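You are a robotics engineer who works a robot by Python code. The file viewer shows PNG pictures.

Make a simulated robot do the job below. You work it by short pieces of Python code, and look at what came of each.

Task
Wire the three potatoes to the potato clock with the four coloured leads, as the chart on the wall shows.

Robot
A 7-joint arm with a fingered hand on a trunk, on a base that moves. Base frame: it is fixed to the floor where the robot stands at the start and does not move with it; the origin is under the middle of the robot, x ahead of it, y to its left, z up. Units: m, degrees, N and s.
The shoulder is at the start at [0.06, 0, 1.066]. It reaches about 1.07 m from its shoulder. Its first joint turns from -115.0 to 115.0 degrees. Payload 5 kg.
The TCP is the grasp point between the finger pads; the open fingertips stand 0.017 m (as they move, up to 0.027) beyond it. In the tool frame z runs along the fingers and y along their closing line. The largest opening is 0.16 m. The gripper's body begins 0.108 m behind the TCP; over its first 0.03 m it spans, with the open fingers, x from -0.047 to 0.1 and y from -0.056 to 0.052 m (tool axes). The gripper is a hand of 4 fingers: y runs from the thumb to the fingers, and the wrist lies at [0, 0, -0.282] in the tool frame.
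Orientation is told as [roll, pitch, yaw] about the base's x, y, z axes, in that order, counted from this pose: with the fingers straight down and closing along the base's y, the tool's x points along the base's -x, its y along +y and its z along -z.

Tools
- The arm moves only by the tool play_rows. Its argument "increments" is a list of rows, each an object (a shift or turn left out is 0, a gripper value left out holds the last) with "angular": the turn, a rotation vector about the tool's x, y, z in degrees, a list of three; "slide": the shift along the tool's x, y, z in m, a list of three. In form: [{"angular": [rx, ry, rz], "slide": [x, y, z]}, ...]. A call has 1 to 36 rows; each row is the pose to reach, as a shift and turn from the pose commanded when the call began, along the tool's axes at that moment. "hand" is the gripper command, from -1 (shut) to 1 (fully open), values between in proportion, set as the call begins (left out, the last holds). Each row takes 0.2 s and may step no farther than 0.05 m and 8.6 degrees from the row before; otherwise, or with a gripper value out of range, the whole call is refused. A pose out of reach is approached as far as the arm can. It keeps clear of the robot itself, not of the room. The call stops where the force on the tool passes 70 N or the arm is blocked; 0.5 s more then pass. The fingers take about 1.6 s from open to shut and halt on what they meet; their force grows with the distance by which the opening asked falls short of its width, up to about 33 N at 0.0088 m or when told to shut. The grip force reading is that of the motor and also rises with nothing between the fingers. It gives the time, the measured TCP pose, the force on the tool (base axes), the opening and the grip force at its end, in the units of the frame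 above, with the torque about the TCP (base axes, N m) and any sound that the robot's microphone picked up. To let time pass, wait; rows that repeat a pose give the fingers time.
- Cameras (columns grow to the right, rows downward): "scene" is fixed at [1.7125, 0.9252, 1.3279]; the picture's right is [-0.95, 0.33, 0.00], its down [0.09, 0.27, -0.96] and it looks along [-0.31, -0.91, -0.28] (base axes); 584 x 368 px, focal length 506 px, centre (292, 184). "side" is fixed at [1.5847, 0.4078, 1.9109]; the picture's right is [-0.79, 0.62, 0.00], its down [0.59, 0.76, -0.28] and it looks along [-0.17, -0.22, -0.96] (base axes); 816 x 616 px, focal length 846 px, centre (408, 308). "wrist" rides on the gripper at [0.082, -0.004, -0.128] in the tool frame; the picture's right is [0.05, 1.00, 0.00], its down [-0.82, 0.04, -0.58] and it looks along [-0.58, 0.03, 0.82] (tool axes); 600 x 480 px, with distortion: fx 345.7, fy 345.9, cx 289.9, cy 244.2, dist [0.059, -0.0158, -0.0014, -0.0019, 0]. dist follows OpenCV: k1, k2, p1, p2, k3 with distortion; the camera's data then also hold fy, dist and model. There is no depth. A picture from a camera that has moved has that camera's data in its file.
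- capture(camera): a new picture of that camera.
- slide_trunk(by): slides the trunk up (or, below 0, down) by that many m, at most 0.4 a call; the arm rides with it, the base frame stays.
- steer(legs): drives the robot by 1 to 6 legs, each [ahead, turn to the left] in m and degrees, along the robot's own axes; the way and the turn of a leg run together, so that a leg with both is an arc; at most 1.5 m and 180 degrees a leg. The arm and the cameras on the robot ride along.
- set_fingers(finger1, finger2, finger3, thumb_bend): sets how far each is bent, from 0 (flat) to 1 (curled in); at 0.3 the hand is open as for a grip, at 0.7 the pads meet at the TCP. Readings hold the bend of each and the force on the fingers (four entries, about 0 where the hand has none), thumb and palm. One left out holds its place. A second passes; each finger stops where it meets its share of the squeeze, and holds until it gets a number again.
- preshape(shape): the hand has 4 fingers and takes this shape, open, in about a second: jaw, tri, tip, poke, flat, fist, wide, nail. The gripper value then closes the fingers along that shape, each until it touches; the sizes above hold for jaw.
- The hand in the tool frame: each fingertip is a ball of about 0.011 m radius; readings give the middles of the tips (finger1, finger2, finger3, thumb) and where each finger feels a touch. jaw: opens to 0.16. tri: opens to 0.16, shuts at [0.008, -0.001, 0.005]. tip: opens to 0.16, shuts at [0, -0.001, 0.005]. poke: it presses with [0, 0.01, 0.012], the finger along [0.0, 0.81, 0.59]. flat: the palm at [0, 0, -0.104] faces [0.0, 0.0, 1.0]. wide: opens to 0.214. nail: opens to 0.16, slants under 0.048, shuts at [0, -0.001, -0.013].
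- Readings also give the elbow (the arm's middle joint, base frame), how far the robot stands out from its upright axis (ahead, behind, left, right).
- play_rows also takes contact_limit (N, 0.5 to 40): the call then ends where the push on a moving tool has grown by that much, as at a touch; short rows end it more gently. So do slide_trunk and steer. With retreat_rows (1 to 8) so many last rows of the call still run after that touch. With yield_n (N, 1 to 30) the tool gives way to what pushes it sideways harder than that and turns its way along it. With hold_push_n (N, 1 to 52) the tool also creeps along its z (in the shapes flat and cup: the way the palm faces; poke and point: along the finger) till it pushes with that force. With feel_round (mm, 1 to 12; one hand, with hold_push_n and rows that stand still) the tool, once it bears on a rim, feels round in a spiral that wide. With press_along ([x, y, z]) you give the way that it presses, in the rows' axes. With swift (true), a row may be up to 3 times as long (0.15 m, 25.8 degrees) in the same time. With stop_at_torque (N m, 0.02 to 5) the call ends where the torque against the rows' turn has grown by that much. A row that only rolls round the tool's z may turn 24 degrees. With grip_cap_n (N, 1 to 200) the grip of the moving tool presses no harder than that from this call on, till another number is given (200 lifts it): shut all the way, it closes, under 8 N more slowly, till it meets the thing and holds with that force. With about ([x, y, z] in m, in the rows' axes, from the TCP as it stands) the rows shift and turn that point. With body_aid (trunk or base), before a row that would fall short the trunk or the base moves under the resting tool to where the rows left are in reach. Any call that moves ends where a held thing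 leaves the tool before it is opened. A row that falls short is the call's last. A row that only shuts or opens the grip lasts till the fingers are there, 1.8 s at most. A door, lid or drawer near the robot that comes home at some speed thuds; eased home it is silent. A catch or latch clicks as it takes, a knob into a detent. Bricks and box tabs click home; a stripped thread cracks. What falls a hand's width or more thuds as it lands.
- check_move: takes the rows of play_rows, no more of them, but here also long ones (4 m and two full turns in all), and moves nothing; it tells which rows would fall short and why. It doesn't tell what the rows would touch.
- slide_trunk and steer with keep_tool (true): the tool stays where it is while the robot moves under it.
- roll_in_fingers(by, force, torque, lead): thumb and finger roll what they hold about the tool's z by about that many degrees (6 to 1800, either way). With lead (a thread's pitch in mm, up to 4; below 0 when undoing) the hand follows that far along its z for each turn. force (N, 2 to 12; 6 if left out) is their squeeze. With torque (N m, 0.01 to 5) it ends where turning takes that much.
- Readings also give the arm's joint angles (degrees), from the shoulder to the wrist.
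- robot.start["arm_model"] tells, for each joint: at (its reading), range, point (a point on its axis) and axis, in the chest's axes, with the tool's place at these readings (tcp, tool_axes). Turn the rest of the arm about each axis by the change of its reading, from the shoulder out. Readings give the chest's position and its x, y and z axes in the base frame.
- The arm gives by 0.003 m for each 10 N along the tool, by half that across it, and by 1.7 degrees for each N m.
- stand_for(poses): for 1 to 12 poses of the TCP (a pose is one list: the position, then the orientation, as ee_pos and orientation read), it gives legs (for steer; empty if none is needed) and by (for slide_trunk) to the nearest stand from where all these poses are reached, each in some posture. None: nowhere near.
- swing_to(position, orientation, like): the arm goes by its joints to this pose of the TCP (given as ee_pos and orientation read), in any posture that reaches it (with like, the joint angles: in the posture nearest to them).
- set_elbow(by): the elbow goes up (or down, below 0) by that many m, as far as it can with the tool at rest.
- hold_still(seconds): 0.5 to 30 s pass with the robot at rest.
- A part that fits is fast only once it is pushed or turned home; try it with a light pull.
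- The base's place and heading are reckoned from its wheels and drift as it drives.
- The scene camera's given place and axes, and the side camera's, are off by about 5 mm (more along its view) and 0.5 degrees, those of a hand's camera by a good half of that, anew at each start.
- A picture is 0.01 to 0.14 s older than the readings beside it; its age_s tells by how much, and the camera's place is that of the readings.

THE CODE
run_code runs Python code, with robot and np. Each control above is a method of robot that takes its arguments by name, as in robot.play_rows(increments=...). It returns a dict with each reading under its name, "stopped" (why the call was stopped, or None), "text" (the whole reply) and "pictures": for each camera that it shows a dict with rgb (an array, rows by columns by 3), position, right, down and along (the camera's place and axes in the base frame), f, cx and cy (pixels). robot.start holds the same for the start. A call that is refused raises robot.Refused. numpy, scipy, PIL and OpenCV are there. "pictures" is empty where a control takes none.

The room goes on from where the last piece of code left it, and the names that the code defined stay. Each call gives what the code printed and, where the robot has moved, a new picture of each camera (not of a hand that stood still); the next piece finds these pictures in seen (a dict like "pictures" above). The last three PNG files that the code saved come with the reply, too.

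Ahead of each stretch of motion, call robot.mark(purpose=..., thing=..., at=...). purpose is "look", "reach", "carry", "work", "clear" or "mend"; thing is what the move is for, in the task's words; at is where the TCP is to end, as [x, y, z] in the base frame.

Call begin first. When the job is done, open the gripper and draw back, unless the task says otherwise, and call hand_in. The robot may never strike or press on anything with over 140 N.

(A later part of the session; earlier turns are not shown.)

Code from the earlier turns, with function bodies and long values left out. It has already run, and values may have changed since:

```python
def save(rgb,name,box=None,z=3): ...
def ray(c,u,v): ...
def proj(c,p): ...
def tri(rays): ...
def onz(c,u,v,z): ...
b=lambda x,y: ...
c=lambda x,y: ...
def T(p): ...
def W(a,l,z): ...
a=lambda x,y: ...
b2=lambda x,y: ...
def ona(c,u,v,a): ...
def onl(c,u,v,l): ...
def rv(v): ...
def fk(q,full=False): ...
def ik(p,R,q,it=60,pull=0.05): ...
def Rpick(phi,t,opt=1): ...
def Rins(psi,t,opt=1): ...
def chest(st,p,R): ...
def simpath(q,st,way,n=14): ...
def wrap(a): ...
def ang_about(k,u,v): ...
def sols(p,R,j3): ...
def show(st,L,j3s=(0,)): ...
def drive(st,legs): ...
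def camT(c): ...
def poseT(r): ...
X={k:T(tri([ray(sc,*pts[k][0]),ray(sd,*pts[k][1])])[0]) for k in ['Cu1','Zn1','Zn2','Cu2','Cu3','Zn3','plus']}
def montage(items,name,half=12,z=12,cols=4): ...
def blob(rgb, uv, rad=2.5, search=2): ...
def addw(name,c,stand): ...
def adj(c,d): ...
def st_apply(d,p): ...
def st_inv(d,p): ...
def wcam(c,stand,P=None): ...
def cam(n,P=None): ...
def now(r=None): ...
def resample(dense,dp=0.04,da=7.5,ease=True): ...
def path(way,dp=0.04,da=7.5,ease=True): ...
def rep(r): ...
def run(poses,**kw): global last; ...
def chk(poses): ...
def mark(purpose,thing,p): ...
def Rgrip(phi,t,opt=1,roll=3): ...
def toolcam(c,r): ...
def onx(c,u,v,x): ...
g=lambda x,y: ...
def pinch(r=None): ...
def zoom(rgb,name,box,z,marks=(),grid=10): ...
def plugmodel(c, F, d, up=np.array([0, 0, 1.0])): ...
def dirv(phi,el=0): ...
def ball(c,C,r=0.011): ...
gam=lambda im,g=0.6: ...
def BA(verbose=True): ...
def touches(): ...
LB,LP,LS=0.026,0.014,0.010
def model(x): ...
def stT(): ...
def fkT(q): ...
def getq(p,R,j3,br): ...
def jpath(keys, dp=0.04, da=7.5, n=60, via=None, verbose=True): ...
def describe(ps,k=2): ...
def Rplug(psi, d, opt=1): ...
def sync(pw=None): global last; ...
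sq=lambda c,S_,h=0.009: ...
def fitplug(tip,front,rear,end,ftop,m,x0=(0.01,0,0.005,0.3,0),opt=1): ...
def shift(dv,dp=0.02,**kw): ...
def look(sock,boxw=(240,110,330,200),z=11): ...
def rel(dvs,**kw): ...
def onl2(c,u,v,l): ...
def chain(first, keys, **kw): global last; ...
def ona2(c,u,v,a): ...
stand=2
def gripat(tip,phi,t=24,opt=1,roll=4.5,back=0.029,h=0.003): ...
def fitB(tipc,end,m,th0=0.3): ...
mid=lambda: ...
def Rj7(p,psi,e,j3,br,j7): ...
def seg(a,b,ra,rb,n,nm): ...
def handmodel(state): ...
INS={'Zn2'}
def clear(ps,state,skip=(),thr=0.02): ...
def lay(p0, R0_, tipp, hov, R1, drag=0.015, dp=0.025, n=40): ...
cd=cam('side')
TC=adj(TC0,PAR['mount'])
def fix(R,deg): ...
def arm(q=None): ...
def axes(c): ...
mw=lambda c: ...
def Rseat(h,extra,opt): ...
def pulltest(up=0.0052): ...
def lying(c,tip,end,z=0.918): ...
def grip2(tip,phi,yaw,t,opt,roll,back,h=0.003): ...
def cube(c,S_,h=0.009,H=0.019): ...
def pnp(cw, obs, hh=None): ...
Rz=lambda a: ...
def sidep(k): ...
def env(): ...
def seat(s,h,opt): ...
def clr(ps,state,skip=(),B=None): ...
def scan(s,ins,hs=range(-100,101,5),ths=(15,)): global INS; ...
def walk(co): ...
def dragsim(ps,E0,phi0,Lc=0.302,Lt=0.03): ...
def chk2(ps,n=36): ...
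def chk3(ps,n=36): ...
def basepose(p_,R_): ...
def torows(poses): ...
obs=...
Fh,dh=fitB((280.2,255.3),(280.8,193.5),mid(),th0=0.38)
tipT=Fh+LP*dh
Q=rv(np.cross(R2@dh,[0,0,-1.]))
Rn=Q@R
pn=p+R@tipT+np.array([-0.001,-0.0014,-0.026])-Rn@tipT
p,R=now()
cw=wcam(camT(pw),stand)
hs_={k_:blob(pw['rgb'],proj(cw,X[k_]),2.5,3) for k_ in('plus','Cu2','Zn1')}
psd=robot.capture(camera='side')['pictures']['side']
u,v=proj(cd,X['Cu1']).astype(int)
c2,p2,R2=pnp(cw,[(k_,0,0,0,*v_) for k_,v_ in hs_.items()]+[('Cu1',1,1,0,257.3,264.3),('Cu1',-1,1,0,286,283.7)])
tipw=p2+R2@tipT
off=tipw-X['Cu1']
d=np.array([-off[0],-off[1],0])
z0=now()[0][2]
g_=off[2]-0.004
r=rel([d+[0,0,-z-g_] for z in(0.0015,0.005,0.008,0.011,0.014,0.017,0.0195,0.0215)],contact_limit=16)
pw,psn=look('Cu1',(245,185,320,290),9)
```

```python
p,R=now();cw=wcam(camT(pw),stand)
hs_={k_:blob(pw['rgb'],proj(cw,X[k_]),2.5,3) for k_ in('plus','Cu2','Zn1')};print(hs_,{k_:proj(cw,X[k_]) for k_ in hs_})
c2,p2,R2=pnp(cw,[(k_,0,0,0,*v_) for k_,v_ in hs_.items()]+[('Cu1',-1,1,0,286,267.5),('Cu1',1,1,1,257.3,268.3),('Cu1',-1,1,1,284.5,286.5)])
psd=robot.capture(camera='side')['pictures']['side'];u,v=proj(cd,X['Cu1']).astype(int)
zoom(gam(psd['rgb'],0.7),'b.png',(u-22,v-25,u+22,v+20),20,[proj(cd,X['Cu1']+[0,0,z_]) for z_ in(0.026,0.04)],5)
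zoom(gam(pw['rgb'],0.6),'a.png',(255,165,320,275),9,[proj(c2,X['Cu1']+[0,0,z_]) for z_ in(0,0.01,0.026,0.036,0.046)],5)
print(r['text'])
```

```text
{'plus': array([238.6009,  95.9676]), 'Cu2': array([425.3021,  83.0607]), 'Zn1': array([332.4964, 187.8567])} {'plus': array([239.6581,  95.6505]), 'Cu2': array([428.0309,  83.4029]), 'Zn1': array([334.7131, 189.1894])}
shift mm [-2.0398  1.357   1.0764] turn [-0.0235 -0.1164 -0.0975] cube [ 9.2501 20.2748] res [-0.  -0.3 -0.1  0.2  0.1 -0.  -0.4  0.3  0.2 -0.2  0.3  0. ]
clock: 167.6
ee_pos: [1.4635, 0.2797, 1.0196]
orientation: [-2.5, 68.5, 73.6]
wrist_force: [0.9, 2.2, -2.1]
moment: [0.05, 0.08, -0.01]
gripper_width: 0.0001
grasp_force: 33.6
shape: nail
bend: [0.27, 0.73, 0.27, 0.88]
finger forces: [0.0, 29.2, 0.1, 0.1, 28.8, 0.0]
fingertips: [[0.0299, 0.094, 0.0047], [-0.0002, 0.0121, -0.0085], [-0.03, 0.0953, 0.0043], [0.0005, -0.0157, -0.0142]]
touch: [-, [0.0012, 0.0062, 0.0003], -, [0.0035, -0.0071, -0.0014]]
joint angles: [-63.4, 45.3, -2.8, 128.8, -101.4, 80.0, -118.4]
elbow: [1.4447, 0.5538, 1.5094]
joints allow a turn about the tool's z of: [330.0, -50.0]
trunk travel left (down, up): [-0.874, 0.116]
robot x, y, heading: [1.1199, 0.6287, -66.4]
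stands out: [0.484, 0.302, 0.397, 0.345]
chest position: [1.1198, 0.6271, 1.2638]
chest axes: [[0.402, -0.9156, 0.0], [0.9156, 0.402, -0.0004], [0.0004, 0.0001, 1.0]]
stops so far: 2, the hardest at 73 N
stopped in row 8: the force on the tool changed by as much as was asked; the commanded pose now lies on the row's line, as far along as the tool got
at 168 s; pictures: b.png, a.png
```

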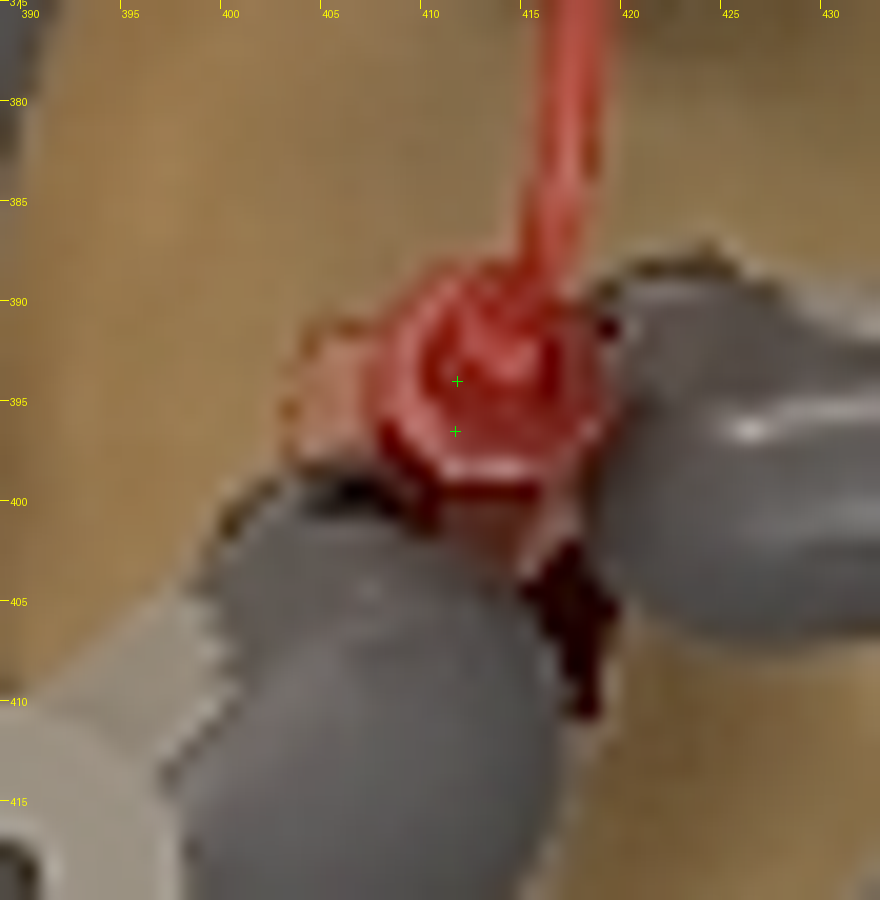

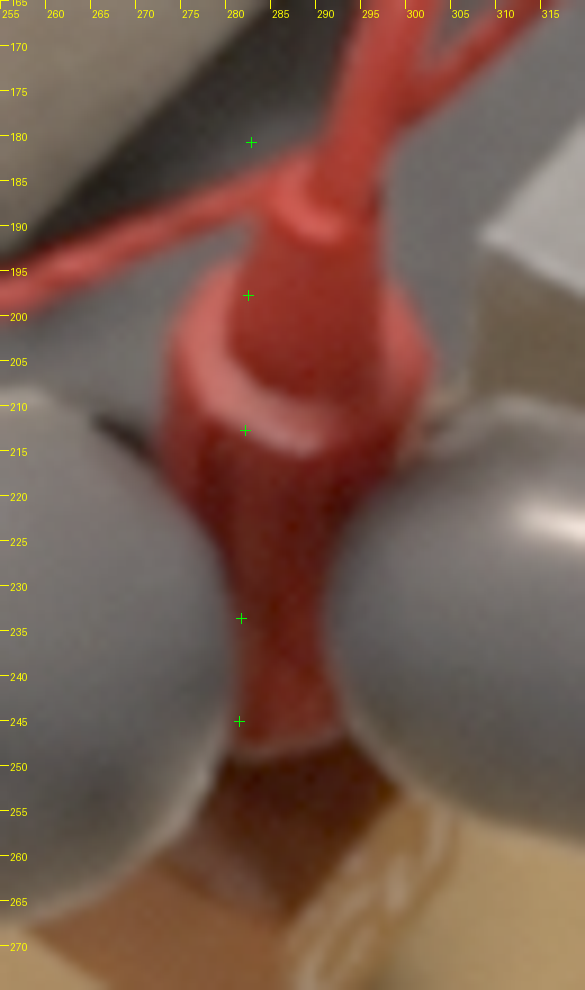

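```python
for nm_,a_,b_ in(('rear',(288.3,202.7),(413.6,393.6)),('end',(290.5,186.3),(414,391.5))):
    t_,e=tri([ray(c2,*a_),ray(cd,*b_)]);print(nm_,t_-X['Cu1'],e)
from scipy.optimize import least_squares
def fitW(ob,x0):
    # ob: (camera, distance behind the tip, u, v, sigma)
    def f(x):
        d_=np.array([x[3],x[4],-1]);d_/=np.linalg.norm(d_)
        return np.r_[np.concatenate([(proj(c_,x[:3]-s_*d_)-np.array([u_,v_]))/sg for c_,s_,u_,v_,sg in ob]),x[3:]/0.2]
    s_=least_squares(f,np.r_[x0,0,0],x_scale=0.001);print(np.round(s_.fun,1));d_=np.array([*s_.x[3:],-1]);return s_.x[:3],d_/np.linalg.norm(d_)
tw,dw=fitW([(c2,0.04,288.3,202.7,.7),(c2,0.05,290.5,186.3,.7),(cd,0.04,413.6,393.6,.4),(cd,0.05,414,391.5,.5)],X['Cu1'])
print(tw-X['Cu1'],dw)
zoom(gam(pw['rgb'],0.5),'a.png',(255,165,320,275),9,plugmodel(c2,tw-LP*dw,dw,np.array([1.,0,0]))+[proj(c2,X['Cu1'])],5)
print(touches()[1]-X['Cu1']+p2-p,touches()[3]-X['Cu1']+p2-p)
```

```text
rear [-0.0014 -0.0024  0.0316] [7.978940906891987e-05, 7.978940906898965e-05]
end [-0.0017 -0.0028  0.0416] [2.1693873923335492e-06, 2.1693873922712436e-06]
[ 0.2 -0.  -0.   0.  -0.2  0.1  0.   0.   0.2  0.2]
[-0.     -0.0006 -0.0083] [ 0.0349  0.0446 -0.9984]
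[-0.0068 -0.0061  0.0194] [0.0037 0.0021 0.0224]
at 168 s; pictures: a.png
```

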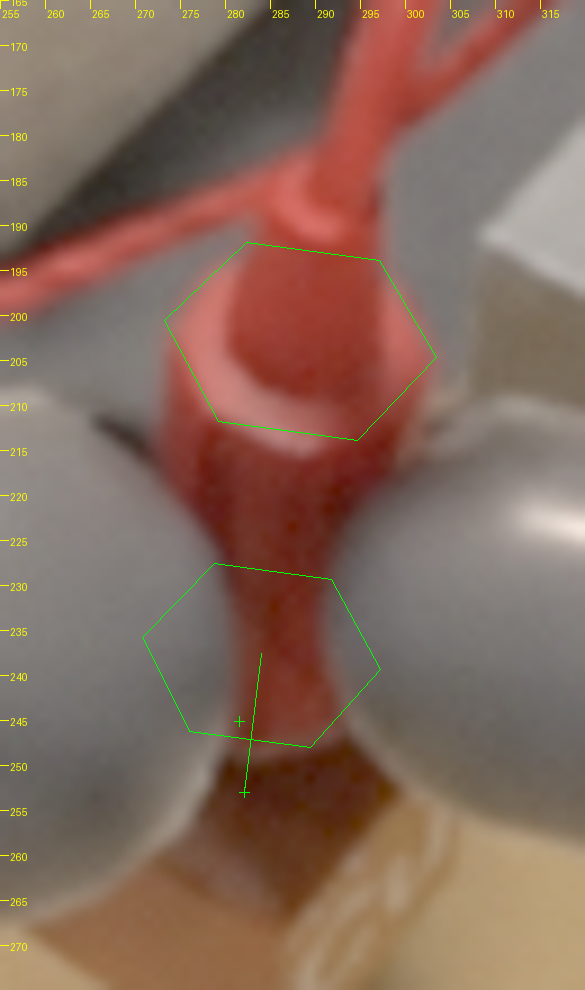

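```python
d=np.array([0.0011,0.0019,0]);z0=now()[0][2]
r=rel([d*0.7,d+[0,0,-0.001]]+[d+[0,0,-z_] for z_ in(0.0035,0.006,0.008,0.0095)],contact_limit=19)
pw=sync();p,R=now();cw=wcam(camT(pw),stand);print(z0-p[2],r.get('heard'))
hs_={k_:blob(pw['rgb'],proj(cw,X[k_]),2.5,3) for k_ in('plus','Cu2','Zn1')}
c2,p2,R2=pnp(cw,[(k_,0,0,0,*v_) for k_,v_ in hs_.items()])
psd=robot.capture(camera='side')['pictures']['side'];u,v=proj(cd,X['Cu1']).astype(int)
zoom(gam(psd['rgb'],0.7),'b.png',(u-22,v-25,u+22,v+20),20,[proj(cd,X['Cu1']+[0,0,z_]) for z_ in(0.026,0.036)],5)
zoom(gam(pw['rgb'],0.6),'a.png',(255,165,320,275),9,[proj(c2,X['Cu1']+[0,0,z_]) for z_ in(0,0.026,0.036)],5)
```

```text
stop None | p [0.064  0.1399 1.0133] | F [-2.5582 -0.9517  8.8   ] | w 0.0001 g 32.8 | ff [0.0, 31.5, 0.1, 0.0, 28.7, 0.1] | q [-63.4, 46.5, -2.8, 128.2, -101.5, 79.9, -117.8]
   tips [[0.0299, 0.094, 0.0047], [-0.0002, 0.0121, -0.0085], [-0.03, 0.0953, 0.0043], [0.0005, -0.0157, -0.0142]] {'touch': [None, [0.001, 0.0064, 0.0014], None, [0.006, -0.0069, -0.0021]], "joints allow a turn about the tool's z of": [320.0, -50.0], 'stops so far': '2, the hardest at 73 N'}
0.004572075026312072 None
shift mm [-1.5904  1.6303  0.1075] turn [ 0.1032 -0.1086 -0.1098] cube [ 9.5 20. ] res [-0.  -0.2  0.   0.1  0.   0.1]
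at 169 s; pictures: scene, wrist, side, b.png, a.png
```

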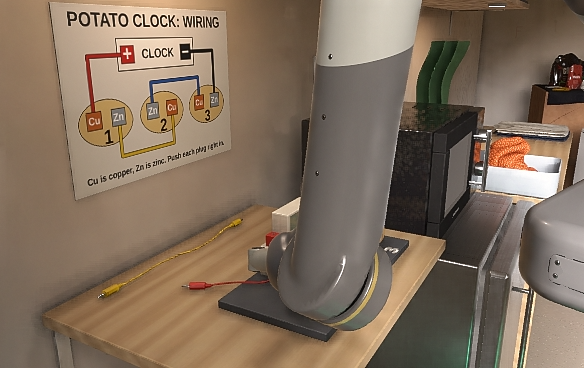

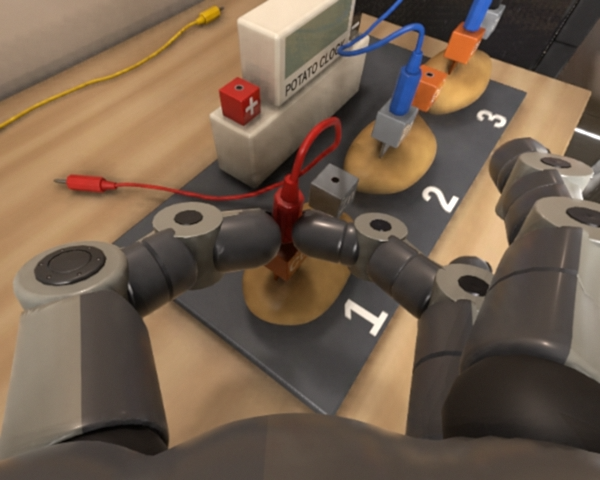

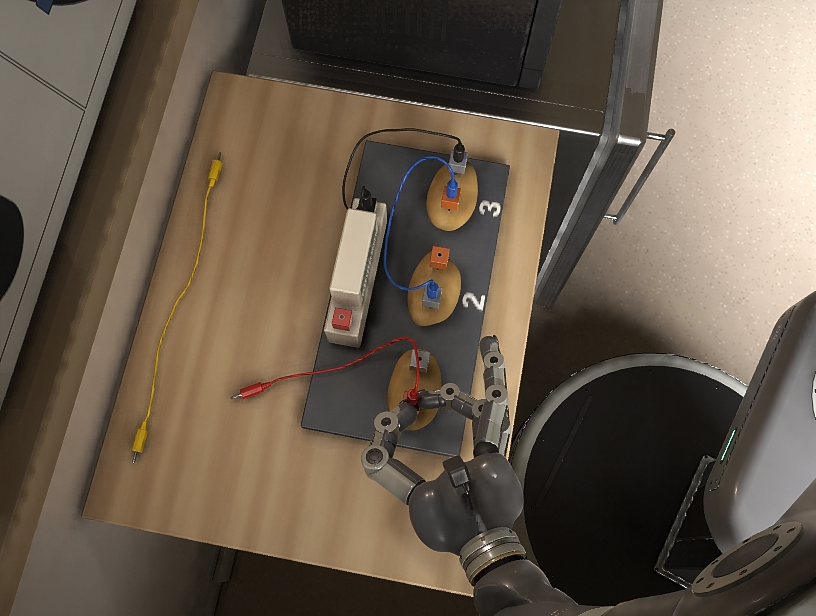

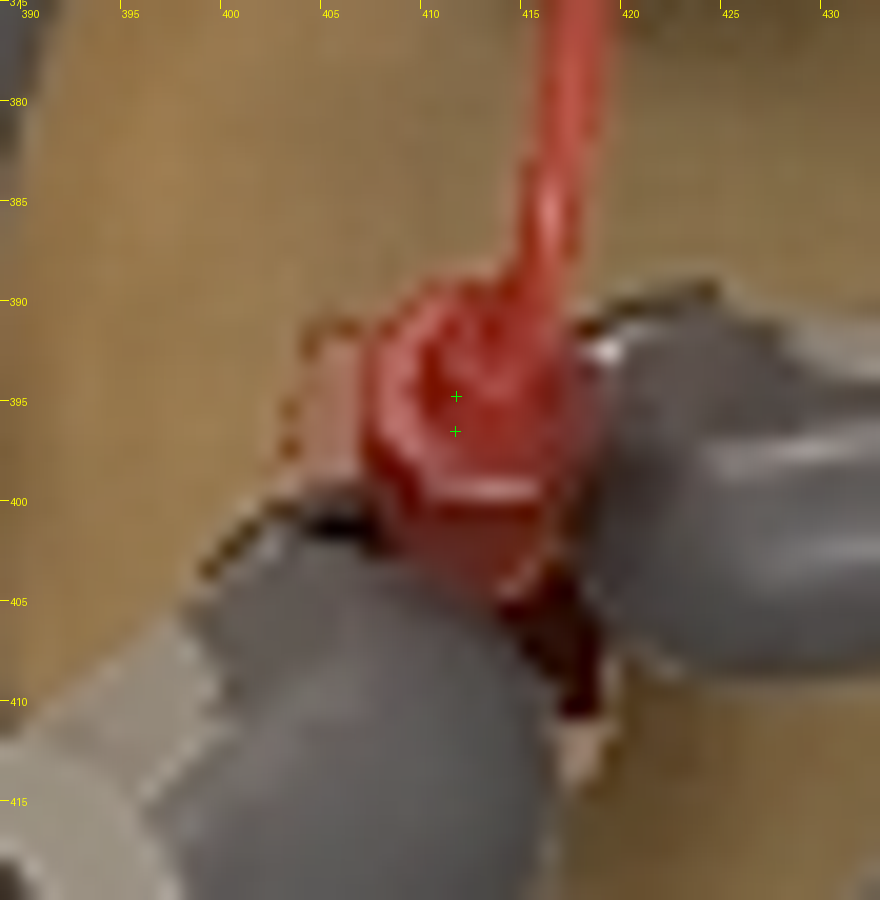

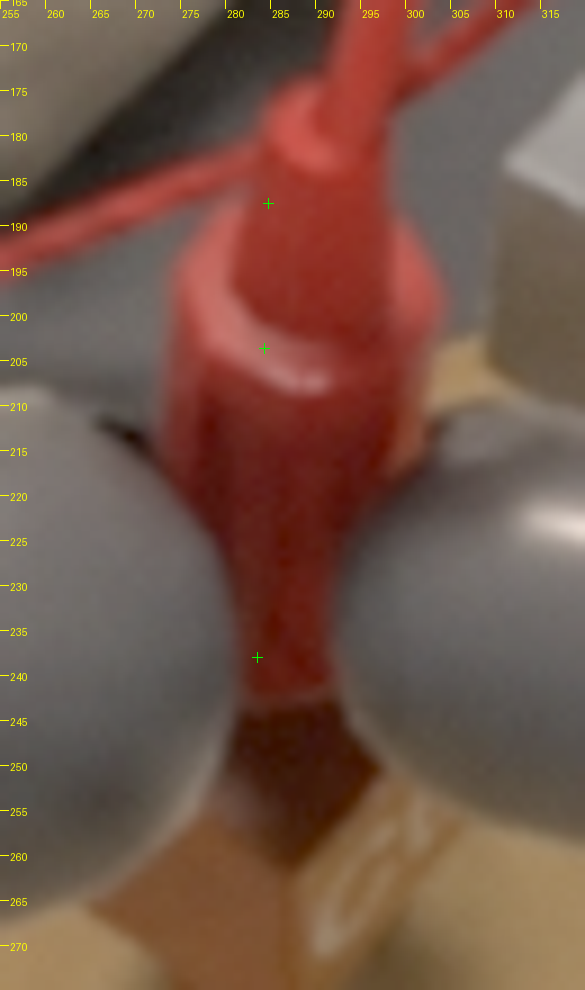

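```python
tw,dw=fitW([(c2,0.04,288.8,195.8,.7),(c2,0.05,290.8,178.5,.7),(cd,0.04,413.2,394.7,.4),(cd,0.05,413.4,392.7,.6)],X['Cu1'])
print(tw-X['Cu1'],dw);print(touches()[1]-X['Cu1']+p2-p,touches()[3]-X['Cu1']+p2-p)
print('pinch',p2+R2@np.array([0,-0.003,-0.001])-X['Cu1'])
mark('mend','red plug half in Cu of potato 1: new grip',now()[0]+[0,0,0.008])
r=rel([(0,0,0.003)]*3,hand=-0.78)
pw=sync();p,R=now();cw=wcam(camT(pw),stand)
hs_={k_:blob(pw['rgb'],proj(cw,X[k_]),2.5,3) for k_ in('plus','Cu2','Zn1')}
c2,p2,R2=pnp(cw,[(k_,0,0,0,*v_) for k_,v_ in hs_.items()]);print('pinch',p2+R2@np.array([0,-0.003,-0.001])-X['Cu1'])
psd=robot.capture(camera='side')['pictures']['side'];u,v=proj(cd,X['Cu1']).astype(int)
zoom(gam(psd['rgb'],0.7),'b.png',(u-22,v-25,u+22,v+20),20,[proj(cd,X['Cu1']+[0,0,z_]) for z_ in(0.026,0.036)],5)
zoom(gam(pw['rgb'],0.6),'a.png',(250,165,320,275),9,[proj(c2,X['Cu1']+[0,0,z_]) for z_ in(0,0.026,0.036)],5)
```

```text
[ 0.1  0.  -0.2  0.  -0.1  0.   0.3 -0.1  0.1  0.2]
[-0.0001  0.0001 -0.0093] [ 0.0279  0.0375 -0.9989]
[-0.006  -0.0061  0.0131] [0.0041 0.0026 0.0193]
pinch [0.0003 0.0014 0.0132]
stop None | p [0.0648 0.1402 1.0123] | F [-0.3107  0.4043  0.4   ] | w 0.0164 g 0.1 | ff [0.0, 0.0, 0.1, 0.1, 0.0, 0.0] | q [-63.3, 46.3, -2.8, 128.3, -101.7, 79.6, -117.5]
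   tips [[0.0304, 0.1092, -0.0038], [-0.0002, 0.0203, -0.0101], [-0.0298, 0.1107, -0.005], [-0.0002, -0.0222, -0.0146]] {'mean force': [-0.01, 0.62, -0.1], "joints allow a turn about the tool's z of": [320.0, -50.0], 'stops so far': '2, the hardest at 73 N'}
shift mm [-1.5101  2.8381 -0.0137] turn [ 0.0001 -0.096  -0.1783] cube [ 9.5 20. ] res [ 0.1 -0.2  0.1  0.  -0.1  0.2]
pinch [0.0018 0.0017 0.0131]
at 170 s; pictures: scene, wrist, side, b.png, a.png
```

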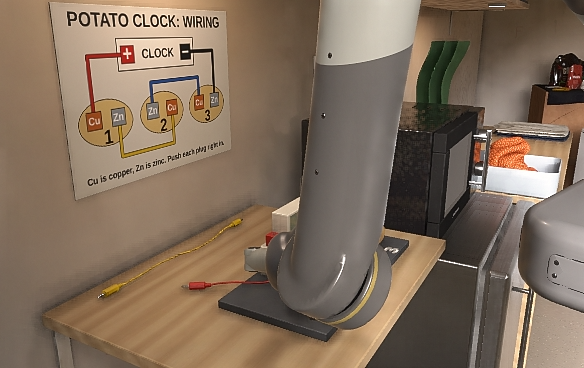

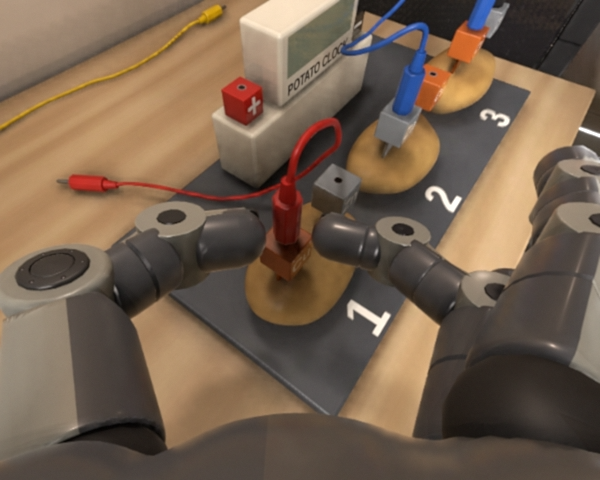

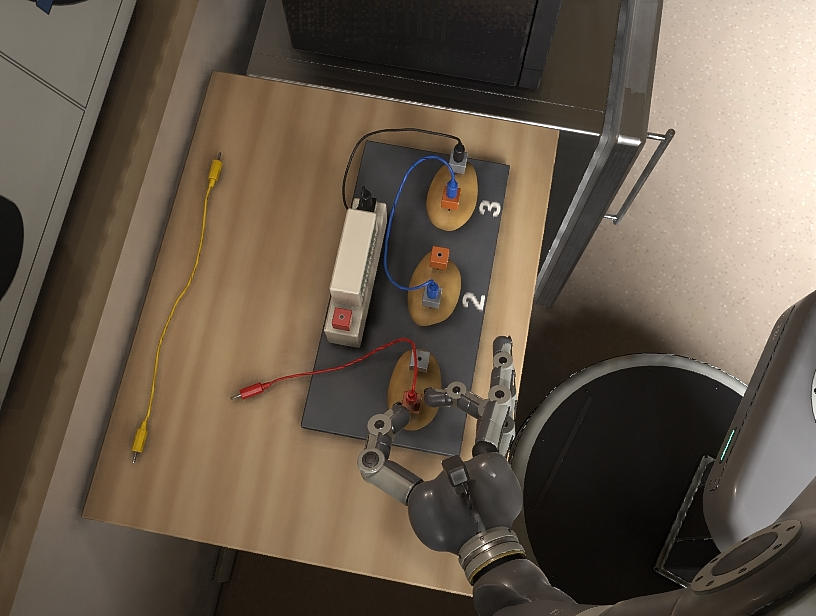

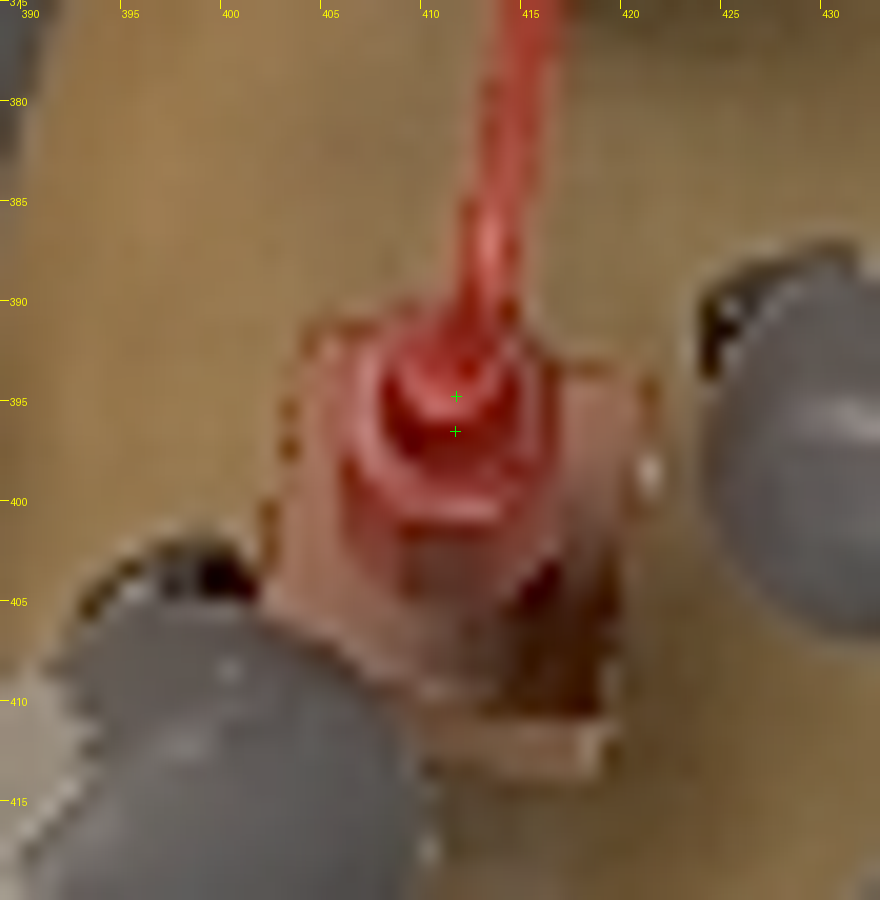

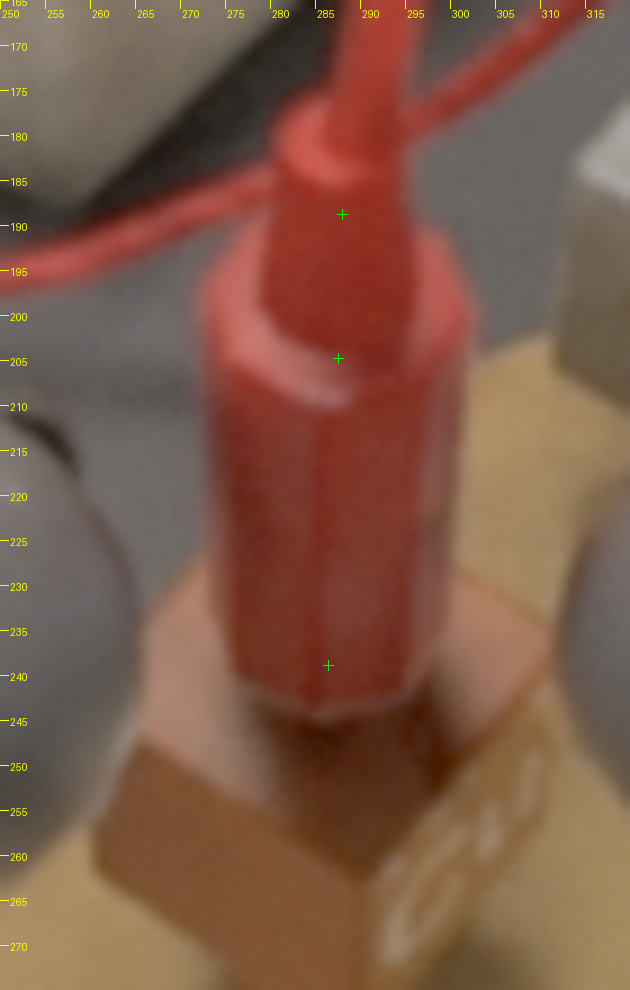

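```python
d=np.array([-0.0018,-0.0019,0.0088])
r=rel([d*0.5,d]);pw=sync();p,R=now();cw=wcam(camT(pw),stand)
def locate(pw,socks,extra=()):
    cw=wcam(camT(pw),stand);hs_={k_:blob(pw['rgb'],proj(cw,X[k_]),2.5,3) for k_ in socks}
    return pnp(cw,[(k_,0,0,0,*v_) for k_,v_ in hs_.items()]+list(extra))
c2,p2,R2=locate(pw,('plus','Cu2','Zn1'));off=p2+R2@np.array([0,-0.003,-0.001])-X['Cu1'];print('pinch',off)
r=rel([(-off[0],-off[1],0)] if np.hypot(*off[:2])>0.0007 else [(0,0,0)],hand=-1,grip_cap_n=200)
pw=sync();c2,p2,R2=locate(pw,('plus','Cu2','Zn1'));p,R=now();print('pinch',p2+R2@np.array([0,-0.003,-0.001])-X['Cu1'])
print(touches()[1]-X['Cu1']+p2-p,touches()[3]-X['Cu1']+p2-p)
zoom(gam(pw['rgb'],0.6),'a.png',(250,175,320,285),9,[proj(c2,X['Cu1']+[0,0,z_]) for z_ in(0,0.0305,0.0405)],5)
```

```text
stop None | p [0.063  0.1372 1.0216] | F [ 0.0753 -0.0658  0.4   ] | w 0.0184 g 0.1 | ff [0.0, 0.0, 0.1, 0.1, 0.0, 0.1] | q [-63.4, 44.8, -2.9, 129.3, -101.6, 79.6, -118.1]
   tips [[0.0302, 0.125, -0.0149], [-0.0003, 0.0197, -0.0118], [-0.0298, 0.1236, -0.015], [-0.0005, -0.0204, -0.0138]] {"joints allow a turn about the tool's z of": [330.0, -50.0], 'stops so far': '2, the hardest at 73 N'}
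shift mm [-1.1574  1.0836 -0.4561] turn [ 0.0437 -0.1055 -0.1235] cube [ 9.5 20. ] res [ 0.1 -0.2 -0.   0.  -0.   0.2]
pinch [-0.0001 -0.0006  0.0217]
stop None | p [0.0639 0.139  1.0214] | F [0.2341 1.7875 1.9   ] | w 0.0004 g 33.0 | ff [0.1, 27.4, 0.0, 0.0, 28.4, 0.0] | q [-63.4, 44.8, -2.9, 129.2, -101.6, 79.7, -118.1]
   tips [[0.0301, 0.1096, -0.0025], [0.0001, 0.0111, -0.0111], [-0.0307, 0.1103, -0.0027], [0.0002, -0.0168, -0.0119]] {'mean force': [0.29, 0.18, 0.64], 'touch': [None, [-0.0004, 0.0035, -0.0023], None, [0.0013, -0.0085, 0.0003]], "joints allow a turn about the tool's z of": [330.0, -50.0], 'stops so far': '2, the hardest at 73 N'}
shift mm [-1.1689  1.1453 -0.4027] turn [ 0.0319 -0.0996 -0.1398] cube [ 9.5 20. ] res [ 0.1 -0.2 -0.   0.  -0.1  0.2]
pinch [-0.      0.0002  0.0221]
[-0.0061 -0.0024  0.022 ] [0.0054 0.002  0.0229]
at 173 s; pictures: scene, wrist, side, a.png
```

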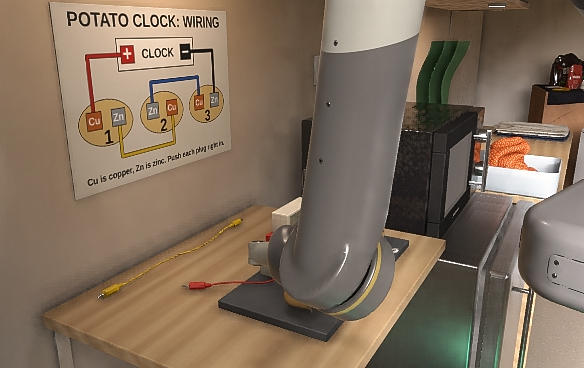

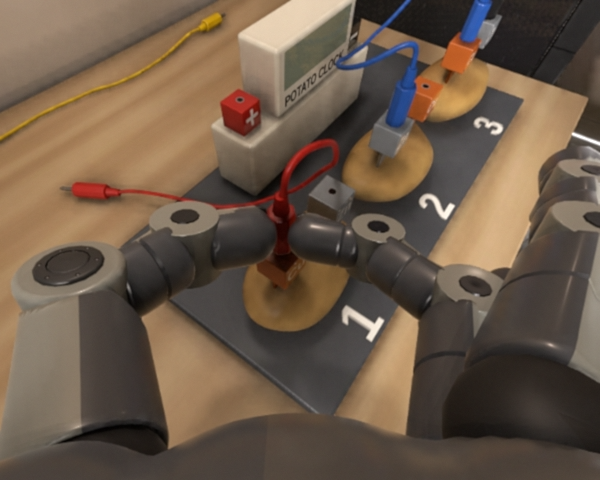

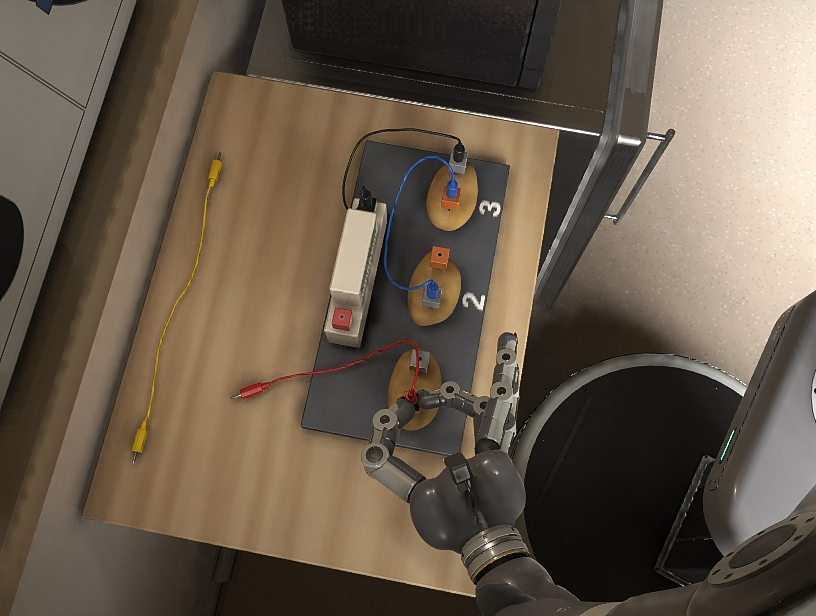

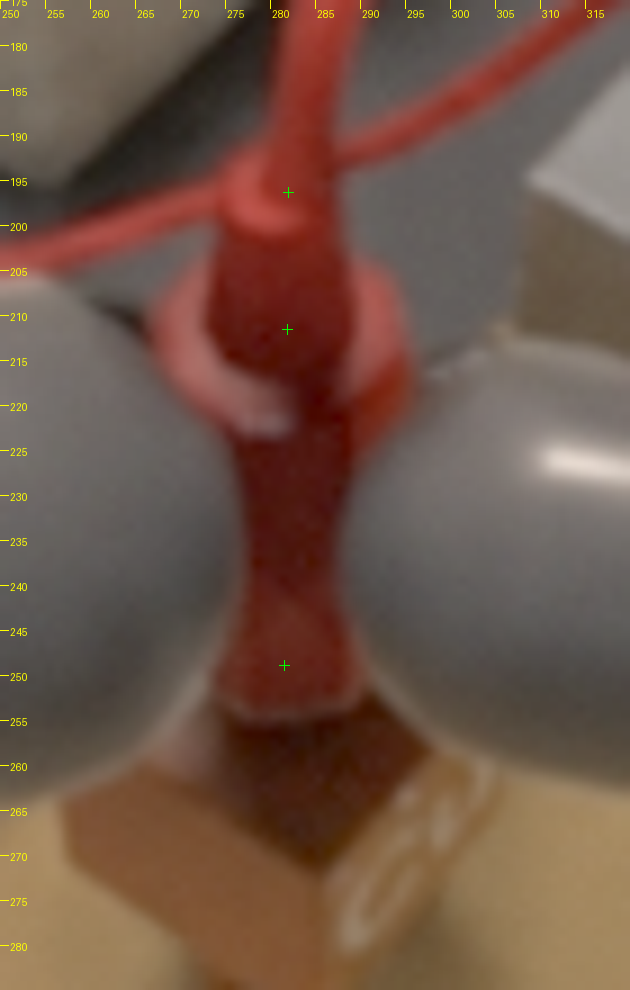

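```python
mark('work','red plug into Cu of potato 1',X['Cu1']+[0,0,0.016]);z0=now()[0][2]
r=rel([(0,0,-z_) for z_ in(0.002,0.0045,0.007,0.009)],contact_limit=17)
pw=sync();c2,p2,R2=locate(pw,('plus','Cu2','Zn1'));p,R=now();print(z0-p[2],r.get('heard'),'pinch',p2+R2@np.array([0,-0.003,-0.001])-X['Cu1'])
print(touches()[1]-X['Cu1']+p2-p,touches()[3]-X['Cu1']+p2-p)
zoom(gam(pw['rgb'],0.6),'a.png',(250,175,320,285),9,[proj(c2,X['Cu1']+[0,0,z_]) for z_ in(0,0.026,0.036)],5)
```

```text
stop None | p [0.0628 0.1382 1.0171] | F [ 0.8459  1.12   15.6   ] | w 0.0 g 33.2 | ff [0.0, 29.1, 0.0, 0.0, 31.4, 0.0] | q [-63.5, 45.7, -2.9, 128.9, -101.7, 79.8, -117.3]
   tips [[0.0296, 0.0981, 0.0038], [-0.0003, 0.0097, -0.0121], [-0.0304, 0.0937, 0.0031], [0.0002, -0.0168, -0.0119]] {'touch': [None, [0.0019, 0.0035, -0.0023], None, [-0.0011, -0.0101, -0.0003]], "joints allow a turn about the tool's z of": [320.0, -50.0], 'heard': 'snap', 'stops so far': '2, the hardest at 73 N'}
shift mm [-1.2486  2.4988 -0.2262] turn [ 0.0762 -0.1152 -0.1506] cube [ 9.5 20. ] res [ 0.  -0.2  0.   0.1 -0.1  0.2]
0.0039561588098389056 snap pinch [-0.0007  0.      0.0182]
[-0.0064 -0.0033  0.0203] [0.0053 0.0039 0.0172]
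at 174 s; pictures: scene, wrist, side, a.png
```

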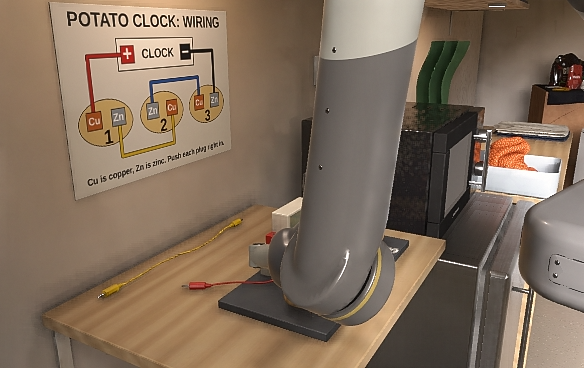

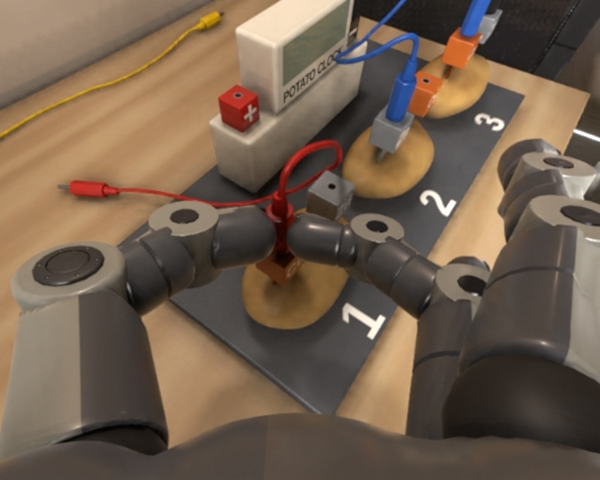

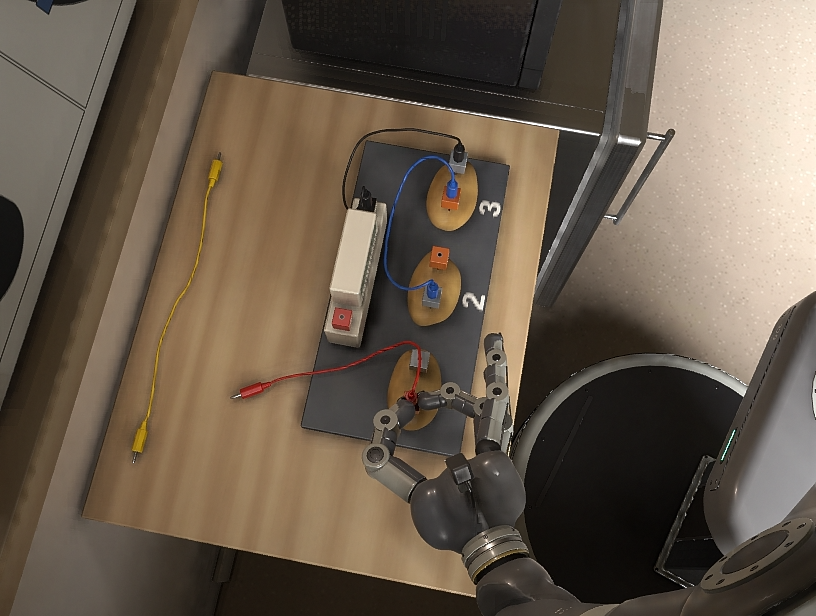

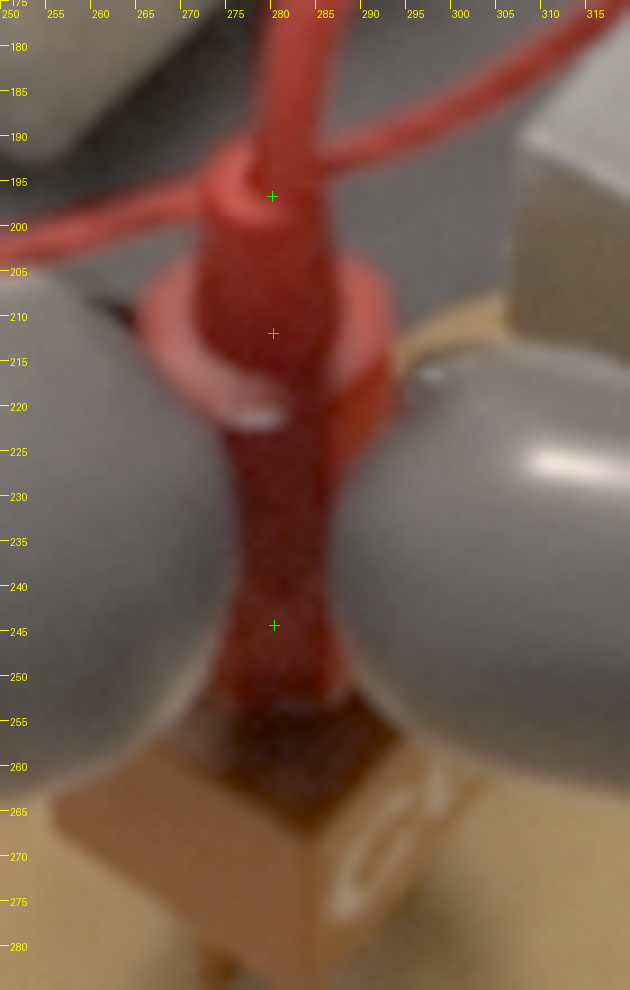

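```python
f,dz=pulltest(0.0068);print(f,dz)
if f<-2.5:
    INS.add('Cu1');mark('clear','red plug in Cu of potato 1',now()[0])
    rel([(0,0,-0.0015)]*3,hand=-0.72);pw=sync();c2,p2,R2=locate(pw,('plus','Cu2','Zn1'))
    zoom(gam(pw['rgb'],0.6),'a.png',(250,175,320,285),9,[proj(c2,X['Cu1']+[0,0,z_]) for z_ in(0,0.026,0.036)],5)
    psd=robot.capture(camera='side')['pictures']['side']
    zoom(gam(psd['rgb'],0.7),'b.png',(220,370,290,410),14,grid=5)
    zoom(gam(pw['rgb'],0.7),'c.png',(45,165,135,215),11,grid=5)
```

```text
stop None | p [0.0633 0.138  1.0175] | F [-0.6119  0.6675 -1.7   ] | w 0.0 g 33.1 | ff [0.1, 27.5, 0.0, 0.0, 27.7, 0.0] | q [-63.5, 45.2, -3.0, 129.2, -101.7, 79.5, -117.7]
   tips [[0.0296, 0.0981, 0.0038], [-0.0003, 0.0097, -0.0121], [-0.0304, 0.0937, 0.0031], [0.0002, -0.0168, -0.0119]] {'mean force': [0.41, 1.6, -0.72], 'touch': [None, [0.0007, 0.0031, -0.0017], None, [-0.001, -0.0106, 0.0004]], "joints allow a turn about the tool's z of": [330.0, -50.0], 'stops so far': '2, the hardest at 73 N'}
moved up by 0.0006
-0.72 0.0005716018634671638
at 175 s; pictures: scene, wrist, side
```

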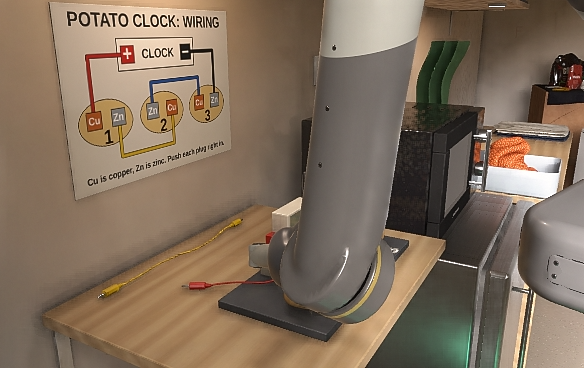

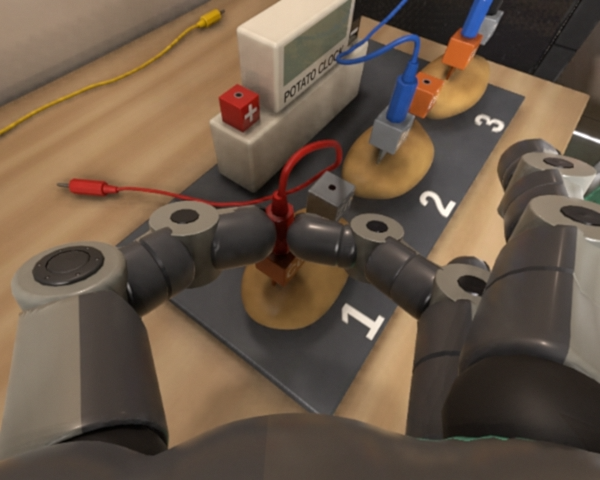

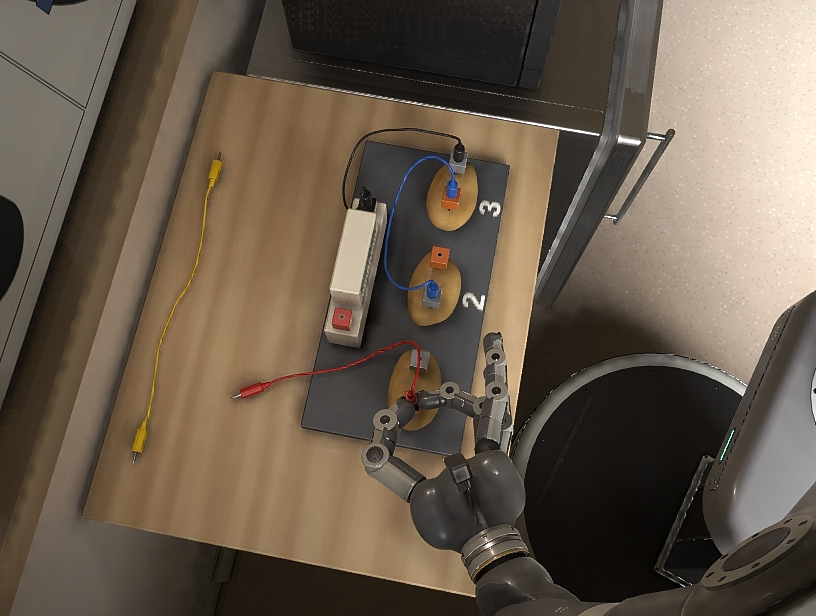

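```python
z0=now()[0][2];r=rel([(0,0,0.0017)]*3);sync();f=r['mean force'][2];print(f,now()[0][2]-z0)
if f<-2.5:
    INS.add('Cu1');mark('clear','red plug in Cu of potato 1',now()[0])
    rel([(0,0,-0.0015)]*3,hand=-0.72);pw=sync();c2,p2,R2=locate(pw,('plus','Cu2','Zn1'))
    zoom(gam(pw['rgb'],0.6),'a.png',(250,175,320,285),9,[proj(c2,X['Cu1']+[0,0,z_]) for z_ in(0,0.026,0.036)],5)
    psd=robot.capture(camera='side')['pictures']['side']
    zoom(gam(psd['rgb'],0.7),'b.png',(220,370,290,410),14,grid=5)
    zoom(gam(pw['rgb'],0.7),'c.png',(45,165,135,215),11,grid=5)
```

```text
stop None | p [0.0635 0.1382 1.0204] | F [-0.7625  0.7991 -1.6   ] | w 0.0 g 33.6 | ff [0.0, 27.3, 0.0, 0.1, 27.5, 0.1] | q [-63.5, 45.0, -3.0, 129.2, -101.5, 79.6, -118.0]
   tips [[0.0296, 0.0981, 0.0038], [-0.0003, 0.0097, -0.0105], [-0.0304, 0.0937, 0.0031], [0.0002, -0.0168, -0.0119]] {'mean force': [0.13, 0.82, -2.11], 'touch': [None, [0.0013, 0.0022, -0.0019], None, [-0.001, -0.0095, 0.0004]], "joints allow a turn about the tool's z of": [330.0, -50.0], 'stops so far': '2, the hardest at 73 N'}
-2.11 0.00132556904450154
at 176 s; pictures: scene, wrist, side
```

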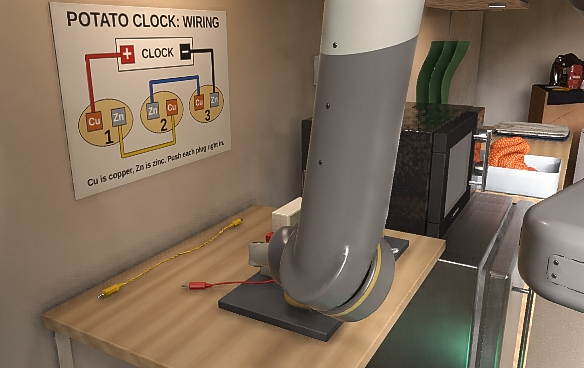

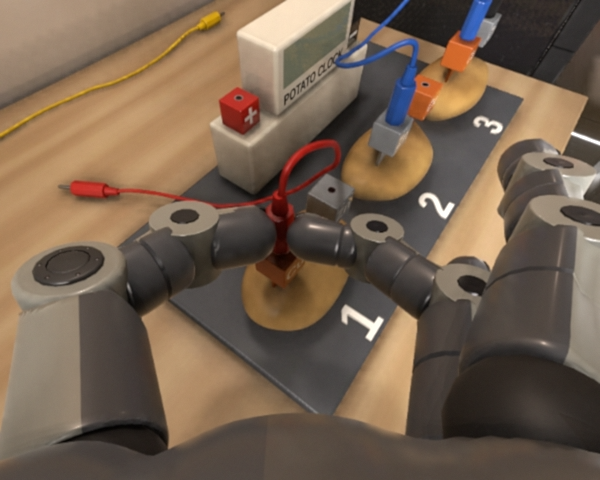

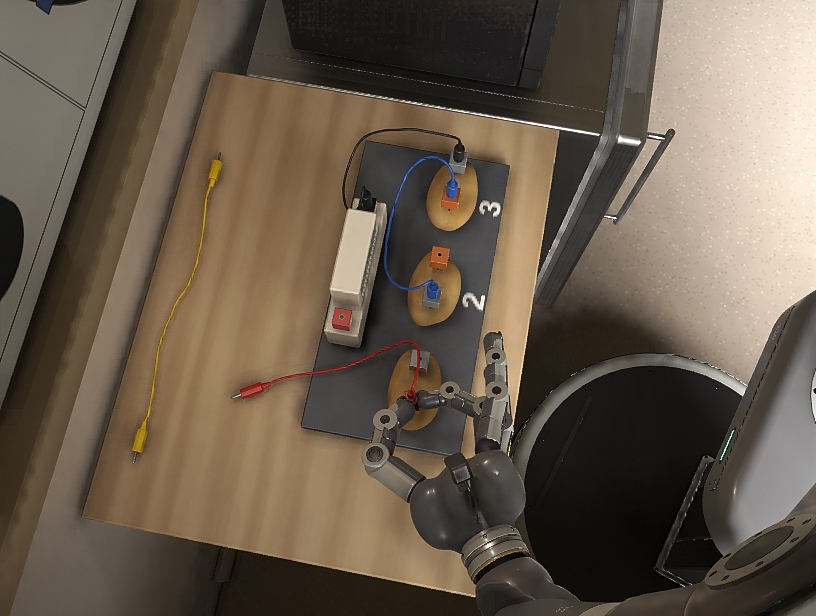

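```python
pw=sync();c2,p2,R2=locate(pw,('plus','Cu2','Zn1'));p,R=now();print('pinch',p2+R2@np.array([0,-0.003,-0.001])-X['Cu1'])
zoom(gam(pw['rgb'],0.6),'a.png',(250,175,320,285),9,[proj(c2,X['Cu1']+[0,0,z_]) for z_ in(0,0.026,0.036)],5)
u,v=proj(c2,X['Zn2']).astype(int)
zoom(gam(pw['rgb'],0.7),'b.png',(u-25,v-65,u+35,v+25),10,[proj(c2,X['Zn2']+[0,0,z_]) for z_ in(0,0.026,0.036)],5)
print(r['text'][:420])
```

```text
shift mm [-2.4602  1.9815  0.2202] turn [ 0.0598 -0.0923 -0.0562] cube [ 9.5 20. ] res [-0.  -0.2 -0.   0.1  0.1  0.2]
pinch [-0.0003 -0.0003  0.0206]
clock: 175.5
ee_pos: [1.4614, 0.28, 1.0204]
orientation: [-3.1, 68.3, 73.3]
wrist_force: [0.1, 1.1, -1.6]
mean force: [0.13, 0.82, -2.11]
moment: [0.01, -0.01, 0.04]
gripper_width: 0.0
grasp_force: 33.6
shape: nail
bend: [0.24, 0.74, 0.28, 0.59]
finger forces: [0.0, 27.3, 0.0, 0.1, 27.5, 0.1]
fingertips: [[0.0296, 0.0981, 0.0038], [-0.0003, 0.0097, -0.0105], [-0.0304, 0.0937, 0.0031], [0.0002, -0.0168, -0.0119]]
touc
at 176 s; pictures: a.png, b.png
```

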